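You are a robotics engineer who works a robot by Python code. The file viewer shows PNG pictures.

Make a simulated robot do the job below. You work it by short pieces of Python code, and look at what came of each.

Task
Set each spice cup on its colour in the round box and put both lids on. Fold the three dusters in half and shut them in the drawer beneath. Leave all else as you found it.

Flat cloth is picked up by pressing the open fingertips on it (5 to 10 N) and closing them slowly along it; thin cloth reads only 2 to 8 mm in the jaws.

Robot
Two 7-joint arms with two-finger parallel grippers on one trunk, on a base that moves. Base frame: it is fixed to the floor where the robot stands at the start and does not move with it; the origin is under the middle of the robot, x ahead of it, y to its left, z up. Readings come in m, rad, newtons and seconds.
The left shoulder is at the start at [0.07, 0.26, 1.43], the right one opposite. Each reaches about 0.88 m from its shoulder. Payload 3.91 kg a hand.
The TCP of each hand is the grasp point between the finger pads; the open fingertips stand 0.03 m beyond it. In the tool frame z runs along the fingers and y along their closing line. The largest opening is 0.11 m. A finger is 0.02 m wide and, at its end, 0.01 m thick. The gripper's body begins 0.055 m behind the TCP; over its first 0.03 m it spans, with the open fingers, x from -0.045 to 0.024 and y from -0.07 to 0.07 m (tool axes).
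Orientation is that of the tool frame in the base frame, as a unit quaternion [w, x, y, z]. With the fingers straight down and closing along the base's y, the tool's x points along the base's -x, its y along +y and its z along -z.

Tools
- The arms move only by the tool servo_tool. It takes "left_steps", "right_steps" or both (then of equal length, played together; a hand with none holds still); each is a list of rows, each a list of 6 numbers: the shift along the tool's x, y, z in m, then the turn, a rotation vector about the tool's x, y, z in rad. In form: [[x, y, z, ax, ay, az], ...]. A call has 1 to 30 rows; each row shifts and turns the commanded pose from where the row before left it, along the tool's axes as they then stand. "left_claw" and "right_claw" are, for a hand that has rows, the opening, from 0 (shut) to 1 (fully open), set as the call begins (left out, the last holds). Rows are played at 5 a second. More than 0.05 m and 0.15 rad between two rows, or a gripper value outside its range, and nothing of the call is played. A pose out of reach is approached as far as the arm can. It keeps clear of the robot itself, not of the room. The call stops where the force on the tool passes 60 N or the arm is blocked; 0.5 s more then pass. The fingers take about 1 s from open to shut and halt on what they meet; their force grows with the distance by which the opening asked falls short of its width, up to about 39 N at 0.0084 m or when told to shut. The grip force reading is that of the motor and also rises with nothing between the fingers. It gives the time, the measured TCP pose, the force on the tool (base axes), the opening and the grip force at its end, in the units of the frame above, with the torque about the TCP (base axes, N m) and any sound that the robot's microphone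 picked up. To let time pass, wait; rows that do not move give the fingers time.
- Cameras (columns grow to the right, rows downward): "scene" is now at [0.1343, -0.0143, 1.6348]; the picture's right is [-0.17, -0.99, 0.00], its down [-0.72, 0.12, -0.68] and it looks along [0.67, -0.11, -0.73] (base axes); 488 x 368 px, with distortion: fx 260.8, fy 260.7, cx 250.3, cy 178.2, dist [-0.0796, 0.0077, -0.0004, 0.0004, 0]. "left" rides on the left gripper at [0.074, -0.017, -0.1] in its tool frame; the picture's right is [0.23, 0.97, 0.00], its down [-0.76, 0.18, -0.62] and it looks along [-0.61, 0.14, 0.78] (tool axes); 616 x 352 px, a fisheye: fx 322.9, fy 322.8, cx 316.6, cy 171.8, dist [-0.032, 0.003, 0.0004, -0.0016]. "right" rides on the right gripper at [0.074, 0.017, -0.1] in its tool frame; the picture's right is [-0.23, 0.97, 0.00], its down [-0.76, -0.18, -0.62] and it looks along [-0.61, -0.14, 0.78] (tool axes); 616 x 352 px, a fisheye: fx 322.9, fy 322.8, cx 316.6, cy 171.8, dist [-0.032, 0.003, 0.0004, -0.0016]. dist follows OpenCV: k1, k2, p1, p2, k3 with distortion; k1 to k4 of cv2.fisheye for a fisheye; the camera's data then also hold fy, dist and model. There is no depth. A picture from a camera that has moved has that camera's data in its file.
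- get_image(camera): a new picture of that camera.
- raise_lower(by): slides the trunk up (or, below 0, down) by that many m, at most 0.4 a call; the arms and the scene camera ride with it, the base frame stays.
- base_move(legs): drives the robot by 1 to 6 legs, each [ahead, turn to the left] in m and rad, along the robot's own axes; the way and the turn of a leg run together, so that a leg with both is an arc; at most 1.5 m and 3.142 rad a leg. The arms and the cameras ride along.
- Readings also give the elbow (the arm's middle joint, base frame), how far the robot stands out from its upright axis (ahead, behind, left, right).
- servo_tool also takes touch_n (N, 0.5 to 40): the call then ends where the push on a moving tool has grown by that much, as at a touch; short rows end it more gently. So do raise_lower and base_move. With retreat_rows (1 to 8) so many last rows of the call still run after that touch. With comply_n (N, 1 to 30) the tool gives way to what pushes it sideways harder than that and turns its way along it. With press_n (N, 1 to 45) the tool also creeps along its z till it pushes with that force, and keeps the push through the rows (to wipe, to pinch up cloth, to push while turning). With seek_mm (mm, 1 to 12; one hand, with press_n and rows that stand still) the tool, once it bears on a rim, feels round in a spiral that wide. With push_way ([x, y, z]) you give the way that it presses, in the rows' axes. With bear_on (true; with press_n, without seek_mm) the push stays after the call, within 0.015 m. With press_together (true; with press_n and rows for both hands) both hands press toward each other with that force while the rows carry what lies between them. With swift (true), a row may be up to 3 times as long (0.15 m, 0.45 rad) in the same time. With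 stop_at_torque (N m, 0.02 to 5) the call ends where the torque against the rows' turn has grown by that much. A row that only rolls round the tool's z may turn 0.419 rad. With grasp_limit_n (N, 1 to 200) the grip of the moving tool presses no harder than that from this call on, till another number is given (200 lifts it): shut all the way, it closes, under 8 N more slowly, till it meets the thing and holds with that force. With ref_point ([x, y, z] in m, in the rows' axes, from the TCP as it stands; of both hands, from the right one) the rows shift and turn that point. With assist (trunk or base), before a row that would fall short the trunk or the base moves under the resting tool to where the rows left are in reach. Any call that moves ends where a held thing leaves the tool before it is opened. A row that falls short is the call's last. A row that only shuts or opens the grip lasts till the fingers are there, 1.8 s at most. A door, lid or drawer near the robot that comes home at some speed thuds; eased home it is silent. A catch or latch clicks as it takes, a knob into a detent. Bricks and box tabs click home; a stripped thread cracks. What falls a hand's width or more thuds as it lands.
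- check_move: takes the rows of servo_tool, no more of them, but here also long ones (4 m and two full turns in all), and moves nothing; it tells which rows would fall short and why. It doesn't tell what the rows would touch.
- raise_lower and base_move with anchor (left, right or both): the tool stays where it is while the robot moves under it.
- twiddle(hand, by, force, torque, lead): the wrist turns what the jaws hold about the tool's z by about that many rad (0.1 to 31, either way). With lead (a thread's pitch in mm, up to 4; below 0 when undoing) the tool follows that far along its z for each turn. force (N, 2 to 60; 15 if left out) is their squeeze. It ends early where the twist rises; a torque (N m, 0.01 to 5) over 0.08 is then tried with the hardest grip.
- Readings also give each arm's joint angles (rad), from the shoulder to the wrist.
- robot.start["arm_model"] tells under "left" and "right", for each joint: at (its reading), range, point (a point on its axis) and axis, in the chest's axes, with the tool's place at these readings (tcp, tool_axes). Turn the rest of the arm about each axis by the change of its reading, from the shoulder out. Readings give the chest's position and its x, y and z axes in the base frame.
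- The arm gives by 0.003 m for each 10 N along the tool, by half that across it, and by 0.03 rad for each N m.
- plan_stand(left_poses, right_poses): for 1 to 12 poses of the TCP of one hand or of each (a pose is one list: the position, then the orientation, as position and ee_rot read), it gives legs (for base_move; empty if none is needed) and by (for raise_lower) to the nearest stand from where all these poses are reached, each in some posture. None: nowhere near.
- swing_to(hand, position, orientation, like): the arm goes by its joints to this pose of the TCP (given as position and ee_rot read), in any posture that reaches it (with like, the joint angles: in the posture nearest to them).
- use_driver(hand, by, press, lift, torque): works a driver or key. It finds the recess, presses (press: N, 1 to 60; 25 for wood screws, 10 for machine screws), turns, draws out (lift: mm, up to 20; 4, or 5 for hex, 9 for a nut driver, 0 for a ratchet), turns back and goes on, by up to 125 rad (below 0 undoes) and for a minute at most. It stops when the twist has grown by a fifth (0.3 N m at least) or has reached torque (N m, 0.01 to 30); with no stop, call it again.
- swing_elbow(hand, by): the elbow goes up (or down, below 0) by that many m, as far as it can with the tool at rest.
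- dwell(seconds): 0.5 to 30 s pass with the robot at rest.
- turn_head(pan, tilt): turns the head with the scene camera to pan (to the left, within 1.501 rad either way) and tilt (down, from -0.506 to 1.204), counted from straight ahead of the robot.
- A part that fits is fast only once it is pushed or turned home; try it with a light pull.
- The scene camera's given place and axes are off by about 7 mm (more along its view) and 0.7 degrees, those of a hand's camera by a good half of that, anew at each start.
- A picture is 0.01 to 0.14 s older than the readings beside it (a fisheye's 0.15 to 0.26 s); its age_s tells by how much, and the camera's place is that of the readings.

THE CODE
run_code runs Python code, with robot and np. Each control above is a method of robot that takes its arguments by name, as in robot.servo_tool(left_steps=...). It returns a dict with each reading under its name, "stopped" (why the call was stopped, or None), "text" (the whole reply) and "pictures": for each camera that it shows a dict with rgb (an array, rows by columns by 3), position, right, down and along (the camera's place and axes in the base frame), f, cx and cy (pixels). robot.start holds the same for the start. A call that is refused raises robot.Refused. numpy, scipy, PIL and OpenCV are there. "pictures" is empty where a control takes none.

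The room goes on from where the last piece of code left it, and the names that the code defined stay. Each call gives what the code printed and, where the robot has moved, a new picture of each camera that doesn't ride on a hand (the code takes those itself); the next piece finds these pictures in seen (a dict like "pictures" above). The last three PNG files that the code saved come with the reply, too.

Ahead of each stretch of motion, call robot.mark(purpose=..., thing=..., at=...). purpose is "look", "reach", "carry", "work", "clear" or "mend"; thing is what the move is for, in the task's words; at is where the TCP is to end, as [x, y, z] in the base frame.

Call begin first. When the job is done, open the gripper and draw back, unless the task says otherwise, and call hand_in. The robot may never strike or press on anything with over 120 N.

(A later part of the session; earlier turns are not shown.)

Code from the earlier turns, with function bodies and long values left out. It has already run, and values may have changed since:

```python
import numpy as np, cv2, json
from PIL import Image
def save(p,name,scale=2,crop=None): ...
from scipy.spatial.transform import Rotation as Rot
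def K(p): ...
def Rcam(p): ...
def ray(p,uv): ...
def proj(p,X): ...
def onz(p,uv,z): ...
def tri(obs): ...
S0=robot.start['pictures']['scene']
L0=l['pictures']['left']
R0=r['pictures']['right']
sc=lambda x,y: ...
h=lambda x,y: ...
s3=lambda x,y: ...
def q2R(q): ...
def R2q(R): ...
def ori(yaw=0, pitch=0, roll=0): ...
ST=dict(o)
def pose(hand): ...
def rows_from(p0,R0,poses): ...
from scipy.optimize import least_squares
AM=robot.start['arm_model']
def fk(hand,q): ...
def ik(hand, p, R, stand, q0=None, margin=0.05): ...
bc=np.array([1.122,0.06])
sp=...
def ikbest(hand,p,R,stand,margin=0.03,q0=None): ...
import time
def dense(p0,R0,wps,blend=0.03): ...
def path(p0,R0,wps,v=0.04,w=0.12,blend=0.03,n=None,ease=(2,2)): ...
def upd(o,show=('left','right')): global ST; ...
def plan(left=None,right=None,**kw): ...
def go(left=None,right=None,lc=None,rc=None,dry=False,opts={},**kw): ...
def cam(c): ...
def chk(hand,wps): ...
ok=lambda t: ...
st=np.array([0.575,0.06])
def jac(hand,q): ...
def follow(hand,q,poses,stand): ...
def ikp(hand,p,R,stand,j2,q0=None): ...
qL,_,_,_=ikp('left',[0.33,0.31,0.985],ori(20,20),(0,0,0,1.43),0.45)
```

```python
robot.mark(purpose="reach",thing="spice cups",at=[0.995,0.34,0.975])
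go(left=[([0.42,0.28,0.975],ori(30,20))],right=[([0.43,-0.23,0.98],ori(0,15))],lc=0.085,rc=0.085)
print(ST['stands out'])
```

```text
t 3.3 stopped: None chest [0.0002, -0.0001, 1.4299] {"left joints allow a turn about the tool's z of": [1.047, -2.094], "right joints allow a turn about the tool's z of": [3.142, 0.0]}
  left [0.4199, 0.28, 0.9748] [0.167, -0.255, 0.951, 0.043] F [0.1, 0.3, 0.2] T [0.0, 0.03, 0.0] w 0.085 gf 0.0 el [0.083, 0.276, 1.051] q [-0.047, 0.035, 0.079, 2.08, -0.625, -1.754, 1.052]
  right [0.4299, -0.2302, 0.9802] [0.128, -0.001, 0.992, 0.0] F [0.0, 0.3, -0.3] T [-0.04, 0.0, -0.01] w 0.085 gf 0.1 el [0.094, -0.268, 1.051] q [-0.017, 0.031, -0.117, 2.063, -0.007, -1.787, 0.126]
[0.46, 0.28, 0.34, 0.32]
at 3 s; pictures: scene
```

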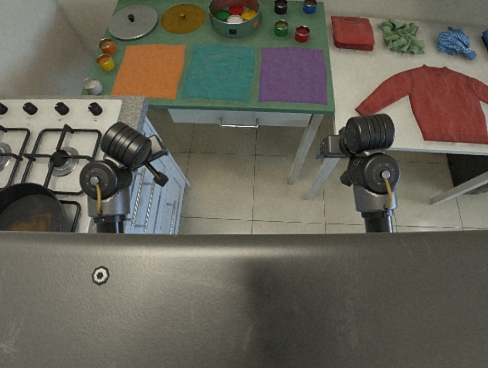

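```python
S2=cam('scene'); L2=cam('left'); R2=cam('right')
save(S2,'s0.png',3); save(L2,'l0.png',2); save(R2,'r0.png',2)
```

```text
at 3 s; pictures: s0.png, l0.png, r0.png
```

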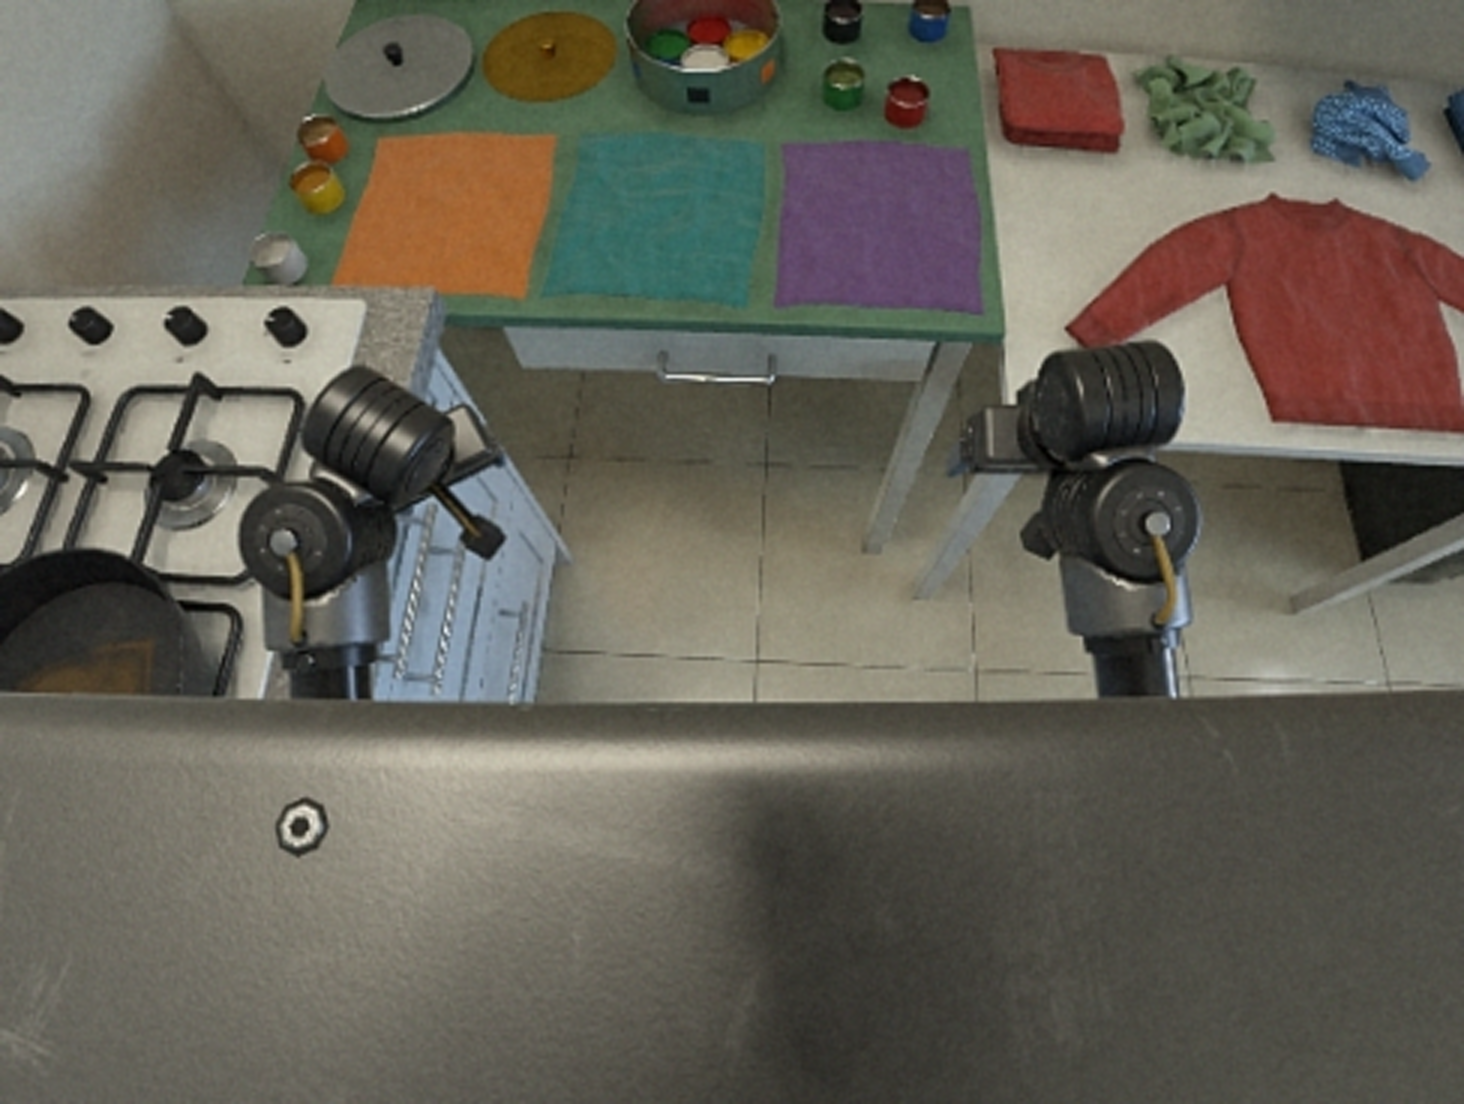

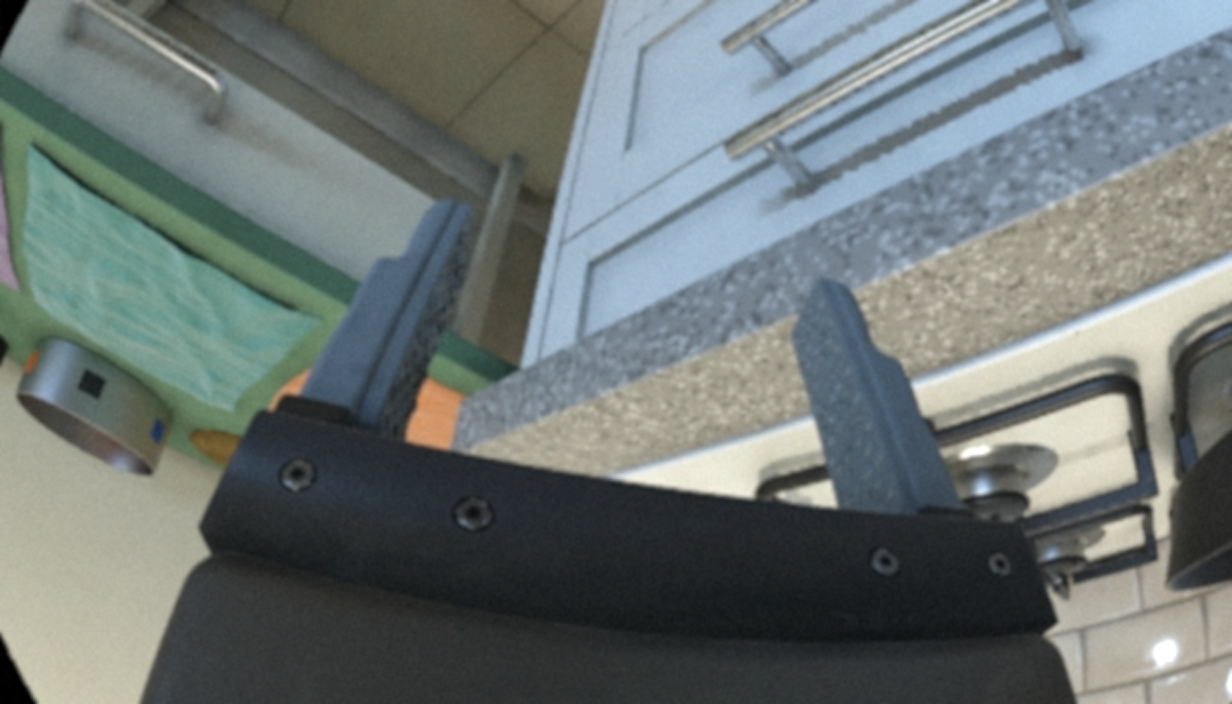

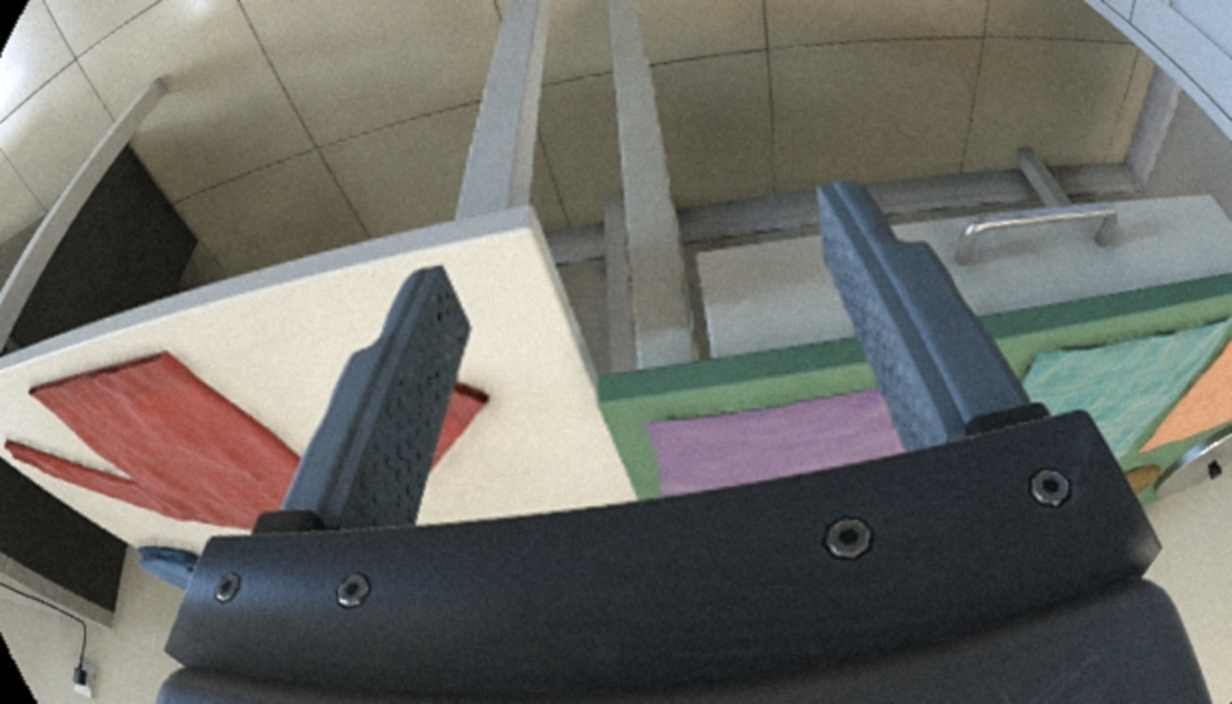

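```python
print('top handle end',tri([(L0,h(880,66)),(L2,h(729,152))]))
print('2nd handle end',tri([(L0,h(817,22)),(L2,h(726,46))]))
print('door at handle',tri([(L0,h(975,66)),(L2,h(806,189))]))
print('table FR corner',tri([(R2,h(599,402)),(S2,s3(1003,333))]))
print('purple FR',tri([(R2,h(646,422)),(S2,s3(982,312))]))
print('teal FR',tri([(R2,h(1037,352)),(S2,s3(748,306)),(L2,h(32,145))]))
print('white corner',tri([(R2,h(538,223)),(S2,s3(1012,437))]))
print('handle posts',tri([(R2,h(968,228)),(S2,s3(772,380))]),tri([(R2,h(1112,214)),(S2,s3(662,377)),(L2,h(219,86))]))
print('leg inner top',tri([(R2,h(690,328)),(S2,s3(938,342))]))
print('leg foot',onz(S2,[s3(863,552),s3(880,553)],0))
print('drawer BL',tri([(R2,h(1214,195)),(S2,s3(521,366))]),'BR',tri([(R2,h(695,253)),(S2,s3(921,381))]))
print('counter corner',tri([(L2,h(452,448)),(S2,s3(434,289))]))
```

```text
top handle end (array([0.4773, 0.3737, 0.7968]), [0.0026, 0.0026])
2nd handle end (array([0.4783, 0.3767, 0.6878]), [0.0025, 0.0025])
door at handle (array([0.4602, 0.4128, 0.803 ]), [0.0039, 0.0039])
table FR corner (array([ 0.657 , -0.2947,  0.8504]), [0.0, 0.0])
purple FR (array([ 0.6839, -0.2716,  0.8541]), [0.0004, 0.0004])
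teal FR (array([0.7105, 0.0115, 0.8381]), [0.0043, 0.0096, 0.0071])
white corner (array([ 0.531 , -0.2933,  0.8267]), [0.0028, 0.0028])
handle posts (array([ 0.6472, -0.0277,  0.7682]), [0.0033, 0.0033]) (array([0.6649, 0.1195, 0.7575]), [0.0044, 0.0097, 0.007])
leg inner top (array([ 0.6941, -0.2366,  0.7784]), [0.0006, 0.0006])
leg foot [[ 0.6946 -0.2441  0.    ]
 [ 0.6922 -0.2813  0.    ]]
drawer BL (array([0.6979, 0.3074, 0.7249]), [0.0021, 0.0021]) BR (array([ 0.6654, -0.2224,  0.7336]), [0.0007, 0.0007])
counter corner (array([0.675 , 0.3561, 0.9106]), [0.0023, 0.0023])
at 3 s; pictures: none, as the robot has not moved
```

```python
robot.mark(purpose="reach",thing="spice cups and round box",at=[0.99,0.335,0.975])
o=upd(robot.base_move(legs=[[0.08,0.135],[0.36,0.0],[0.13,-0.155]]))
print(o['text'])
```

```text
t 7.6 stopped: None chest [0.5738, 0.0611, 1.4299] {}
  left [0.9992, 0.3314, 0.9749] [0.166, -0.243, 0.955, 0.041] F [0.4, 0.1, 0.4] T [0.01, 0.07, 0.01] w 0.085 gf 0.0 el [0.661, 0.335, 1.051] q [-0.047, 0.033, 0.082, 2.082, -0.623, -1.758, 1.045]
  right [0.9975, -0.1789, 0.9791] [0.129, 0.011, 0.992, -0.001] F [0.4, 0.0, 0.0] T [0.0, 0.04, -0.01] w 0.085 gf 0.1 el [0.659, -0.209, 1.051] q [-0.019, 0.031, -0.119, 2.063, -0.007, -1.784, 0.127]
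time: 7.6
left_position: [0.9992, 0.3314, 0.9749]
left_ee_rot: [0.166, -0.243, 0.955, 0.041]
left_ft_force: [0.4, 0.1, 0.4]
left_ft_torque: [0.01, 0.07, 0.01]
left_grip_width: 0.085
left_gripper_force: 0.0
left_joint angles: [-0.047, 0.033, 0.082, 2.082, -0.623, -1.758, 1.045]
left_elbow: [0.661, 0.335, 1.051]
right_position: [0.9975, -0.1789, 0.9791]
right_ee_rot: [0.129, 0.011, 0.992, -0.001]
right_ft_force: [0.4, 0.0, 0.0]
right_ft_torque: [0.0, 0.04, -0.01]
right_grip_width: 0.085
right_gripper_force: 0.1
right_joint angles: [-0.019, 0.031, -0.119, 2.063, -0.007, -1.784, 0.127]
right_elbow: [0.659, -0.209, 1.051]
trunk travel left (down, up): [-0.94, 0.0]
robot x, y, heading: [0.5682, 0.0637, -0.021]
stands out: [0.46, 0.28, 0.34, 0.32]
chest position: [0.5738, 0.0611, 1.4299]
chest axes: [[0.9997, -0.0234, -0.0017], [0.0234, 0.9997, 0.0005], [0.0017, -0.0005, 1.0]]
head pan, tilt: [-0.002, 1.199]
at 8 s; pictures: scene
```

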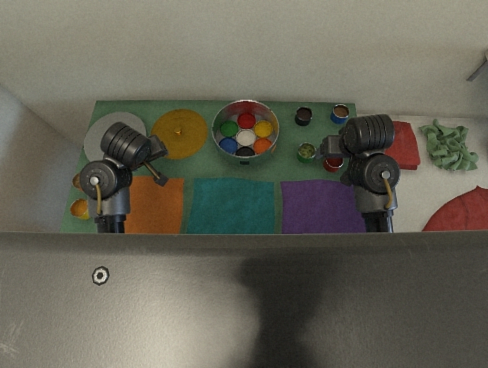

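```python
S3=cam('scene'); L3=cam('left'); R3=cam('right')
a=cam('scene')['rgb'].astype(float); print('noise diff',np.abs(a-S3['rgb']).mean())
def avg(c,n=8):
    p=cam(c); im=p['rgb'].astype(float)
    for i in range(n-1): im+=cam(c)['rgb']
    p=dict(p); p['rgb']=np.clip(im/n+.5,0,255).astype(np.uint8); return p
t0=time.time(); S3=avg('scene'); L3=avg('left'); R3=avg('right'); print(time.time()-t0)
save(S3,'s0.png',8,(190,90,370,190)); save(L3,'l0.png',2); save(R3,'r0.png',2)
```

```text
noise diff 2.3678575671180804
5.941682815551758
at 8 s; pictures: s0.png, l0.png, r0.png
```

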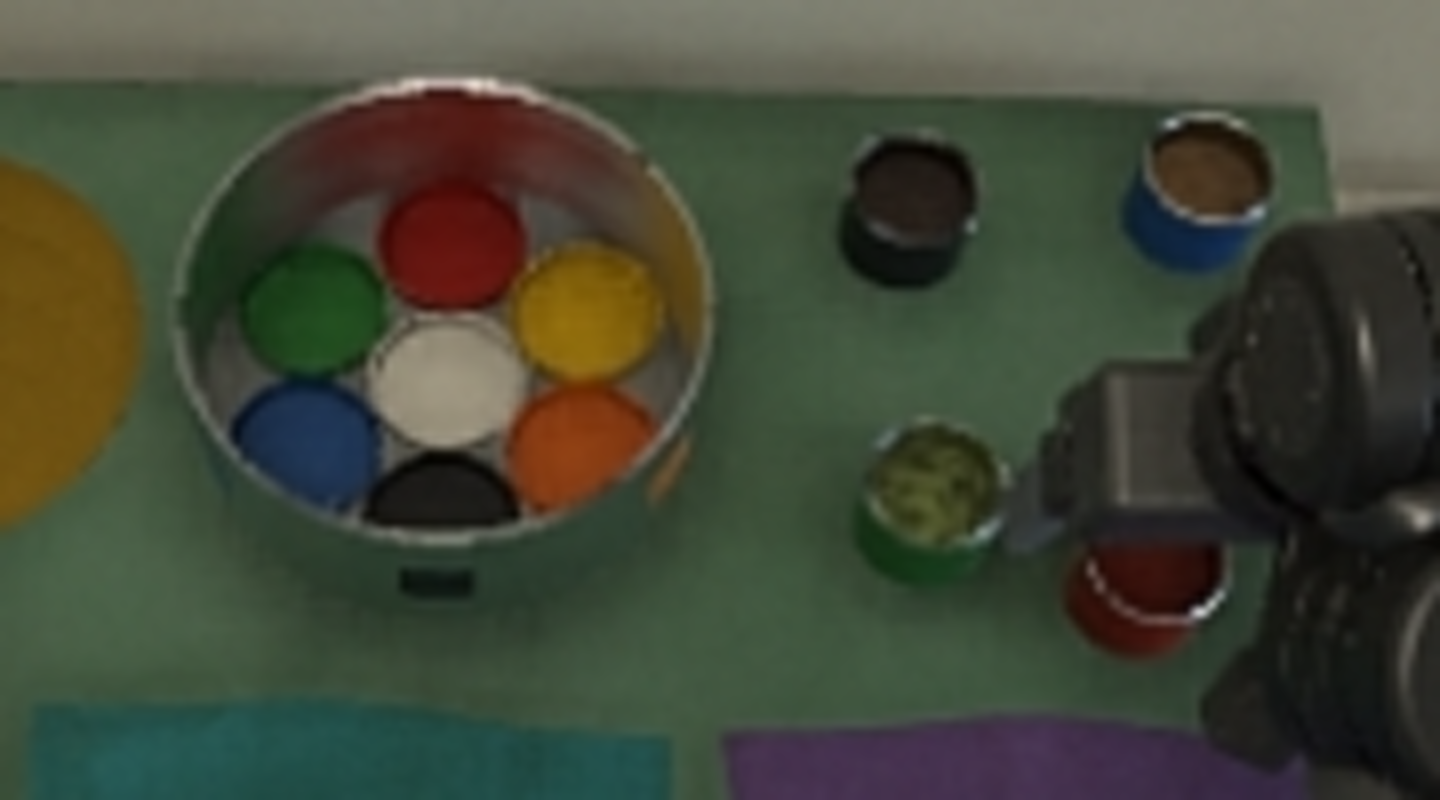

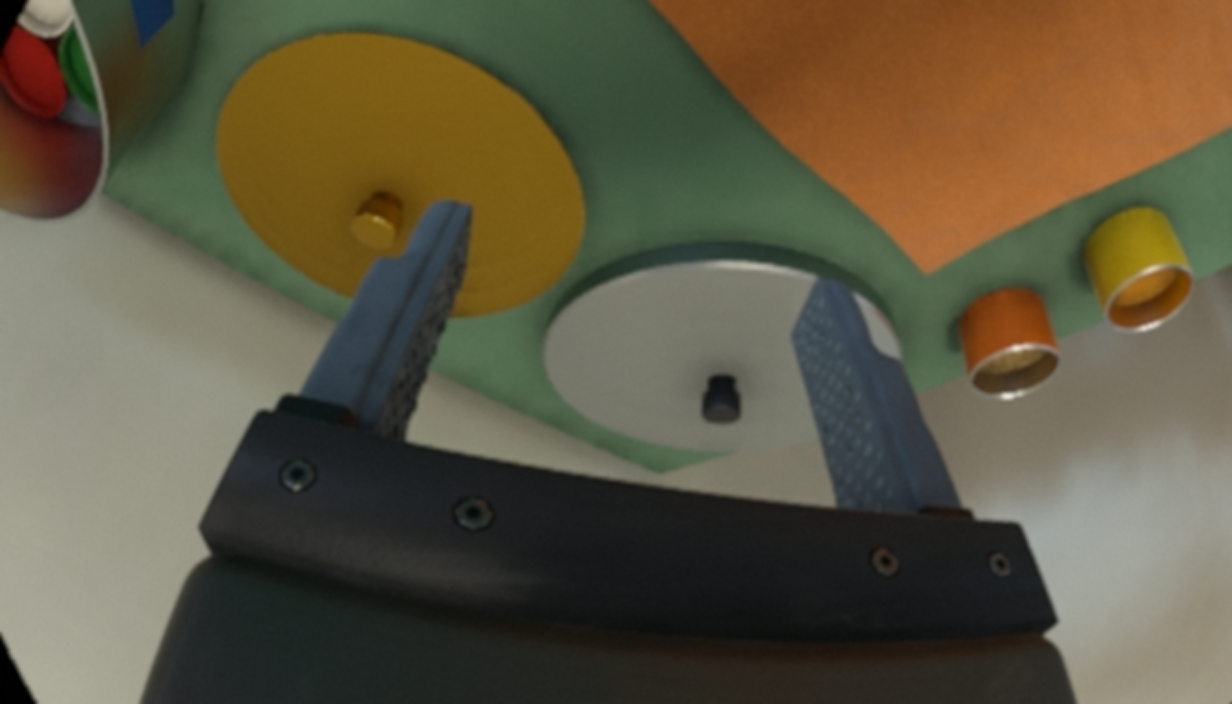

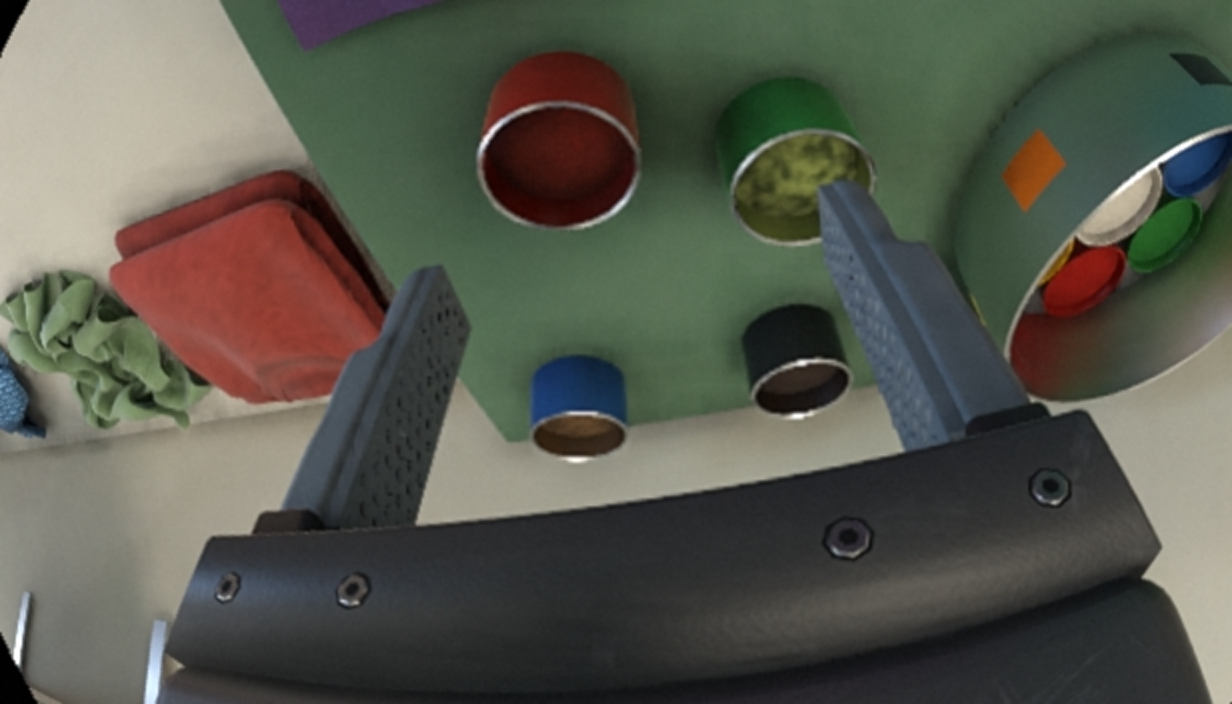

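```python
VIEWS={}
def keep(name,p,c,stand):
    VIEWS[name]=dict(p=p,cam=c,stand=stand)
for n,p,c,s in [('S0',S0,'scene',0),('S2',S2,'scene',0),('S3',S3,'scene',1),('L0',L0,'left',0),('R0',R0,'right',0),('L2',L2,'left',0),('R2',R2,'right',0),('L3',L3,'left',1),('R3',R3,'right',1)]: keep(n,p,c,s)
def zoom(p,name,crop,scale,marks=None,gamma=0.8):
    x0,y0,x1,y1=crop; im=(255*(p['rgb'][y0:y1,x0:x1]/255.)**gamma).astype(np.uint8)
    im=cv2.resize(np.ascontiguousarray(im),None,fx=scale,fy=scale,interpolation=cv2.INTER_CUBIC)
    if marks is not None:
        for m,col in marks:
            for u,v in np.array(m).reshape(-1,2):
                if np.isfinite(u) and abs(u)<5000 and abs(v)<5000: cv2.circle(im,(int(round(((u-x0+.5)*scale-.5)*8)),int(round(((v-y0+.5)*scale-.5)*8))),12,col,-1,cv2.LINE_AA,3)
    if name: Image.fromarray(im).save(name)
    return im
def uz(crop,scale): return lambda *P:np.array([((x+.5)/scale-.5+crop[0],(y+.5)/scale-.5+crop[1]) for x,y in P])
zoom(R3,'r0.png',(220,10,460,240),5); zoom(R3,'r1.png',(460,0,616,220),5); zoom(L3,'l0.png',(0,0,300,180),5)
```

```text
at 8 s; pictures: r0.png, r1.png, l0.png
```

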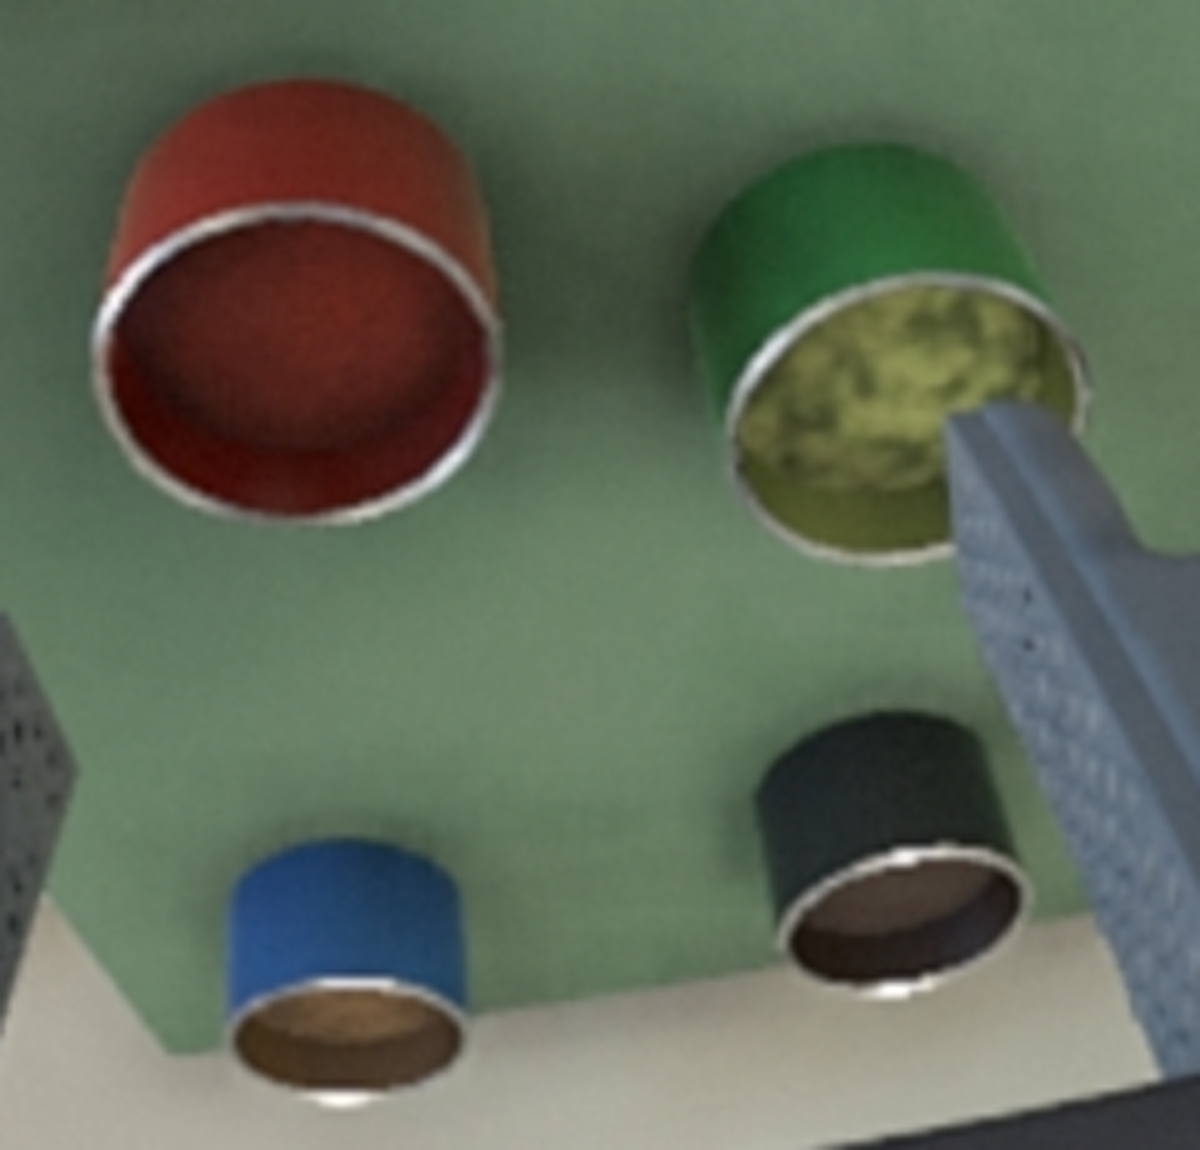

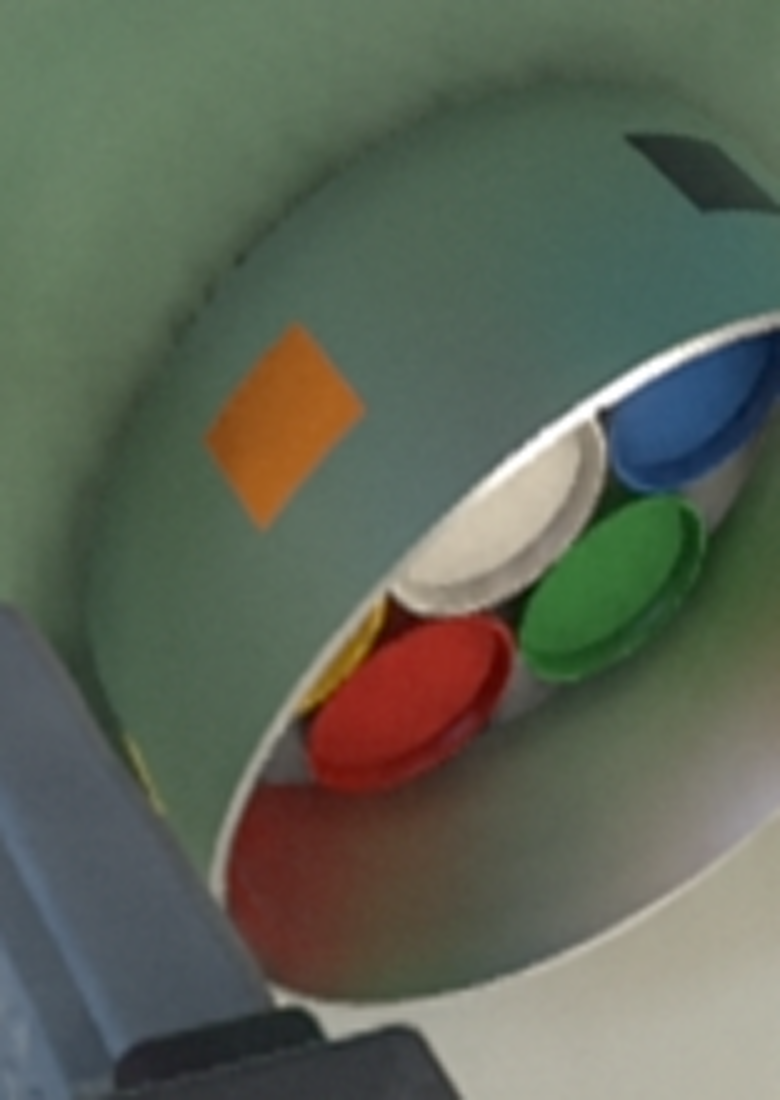

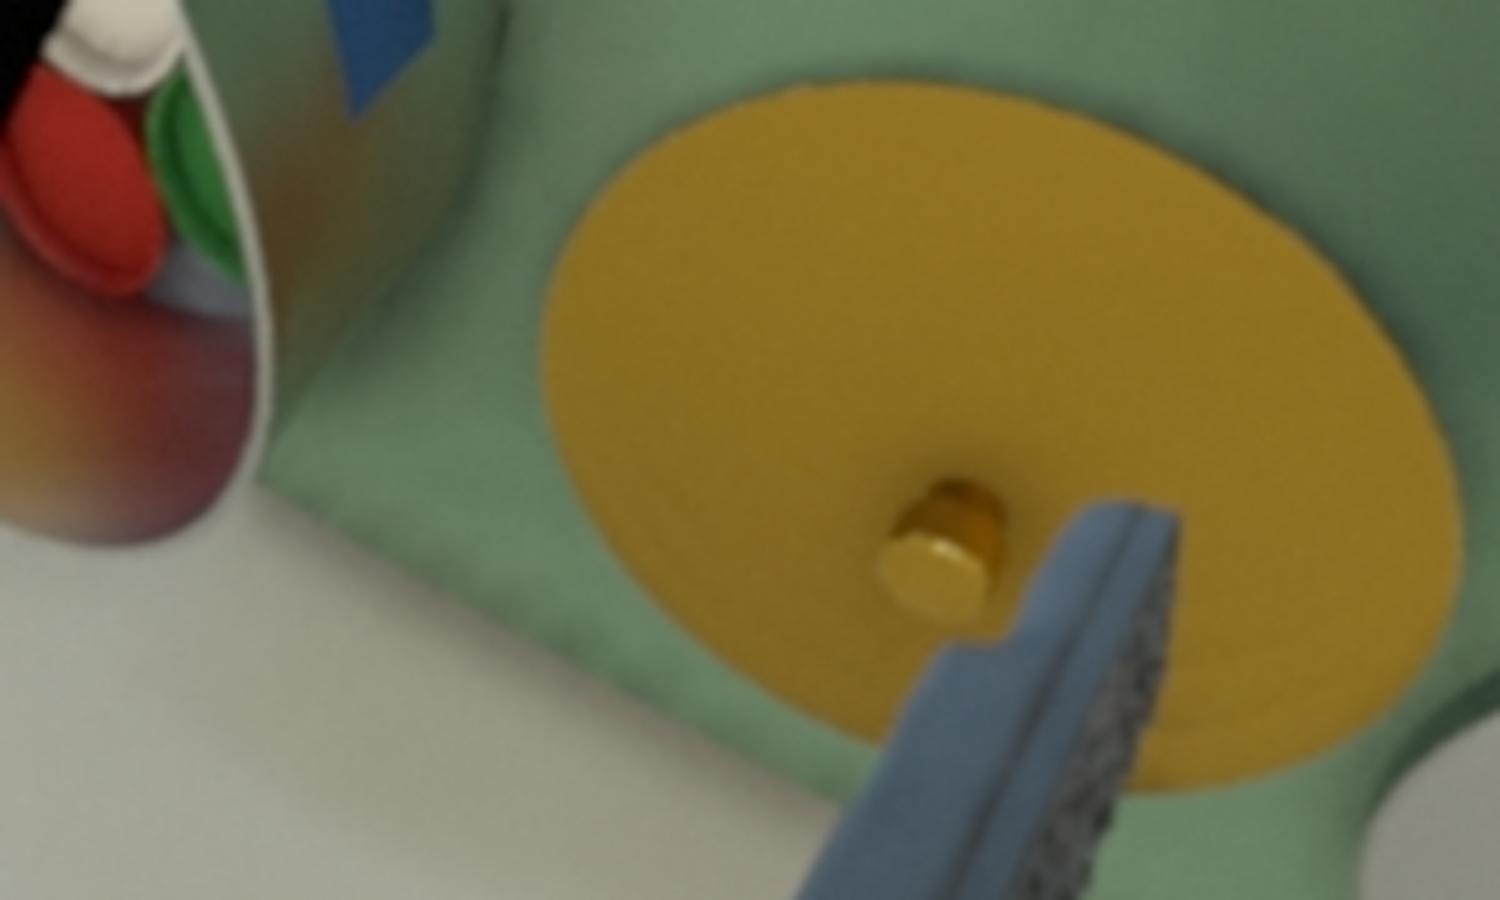

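```python
zoom(L3,'l0.png',(260,80,616,250),4)
a=zoom(L3,None,(170,85,260,165),8); b=zoom(L3,None,(380,125,470,205),8)
c=zoom(R3,None,(160,120,250,200),8); d=zoom(R3,None,(395,75,485,155),8)
Image.fromarray(np.vstack([np.hstack([a,b]),np.hstack([c,d])])).save('f.png')
zoom(S3,'s0.png',(60,90,240,240),7)
```

```text
at 8 s; pictures: l0.png, f.png, s0.png
```

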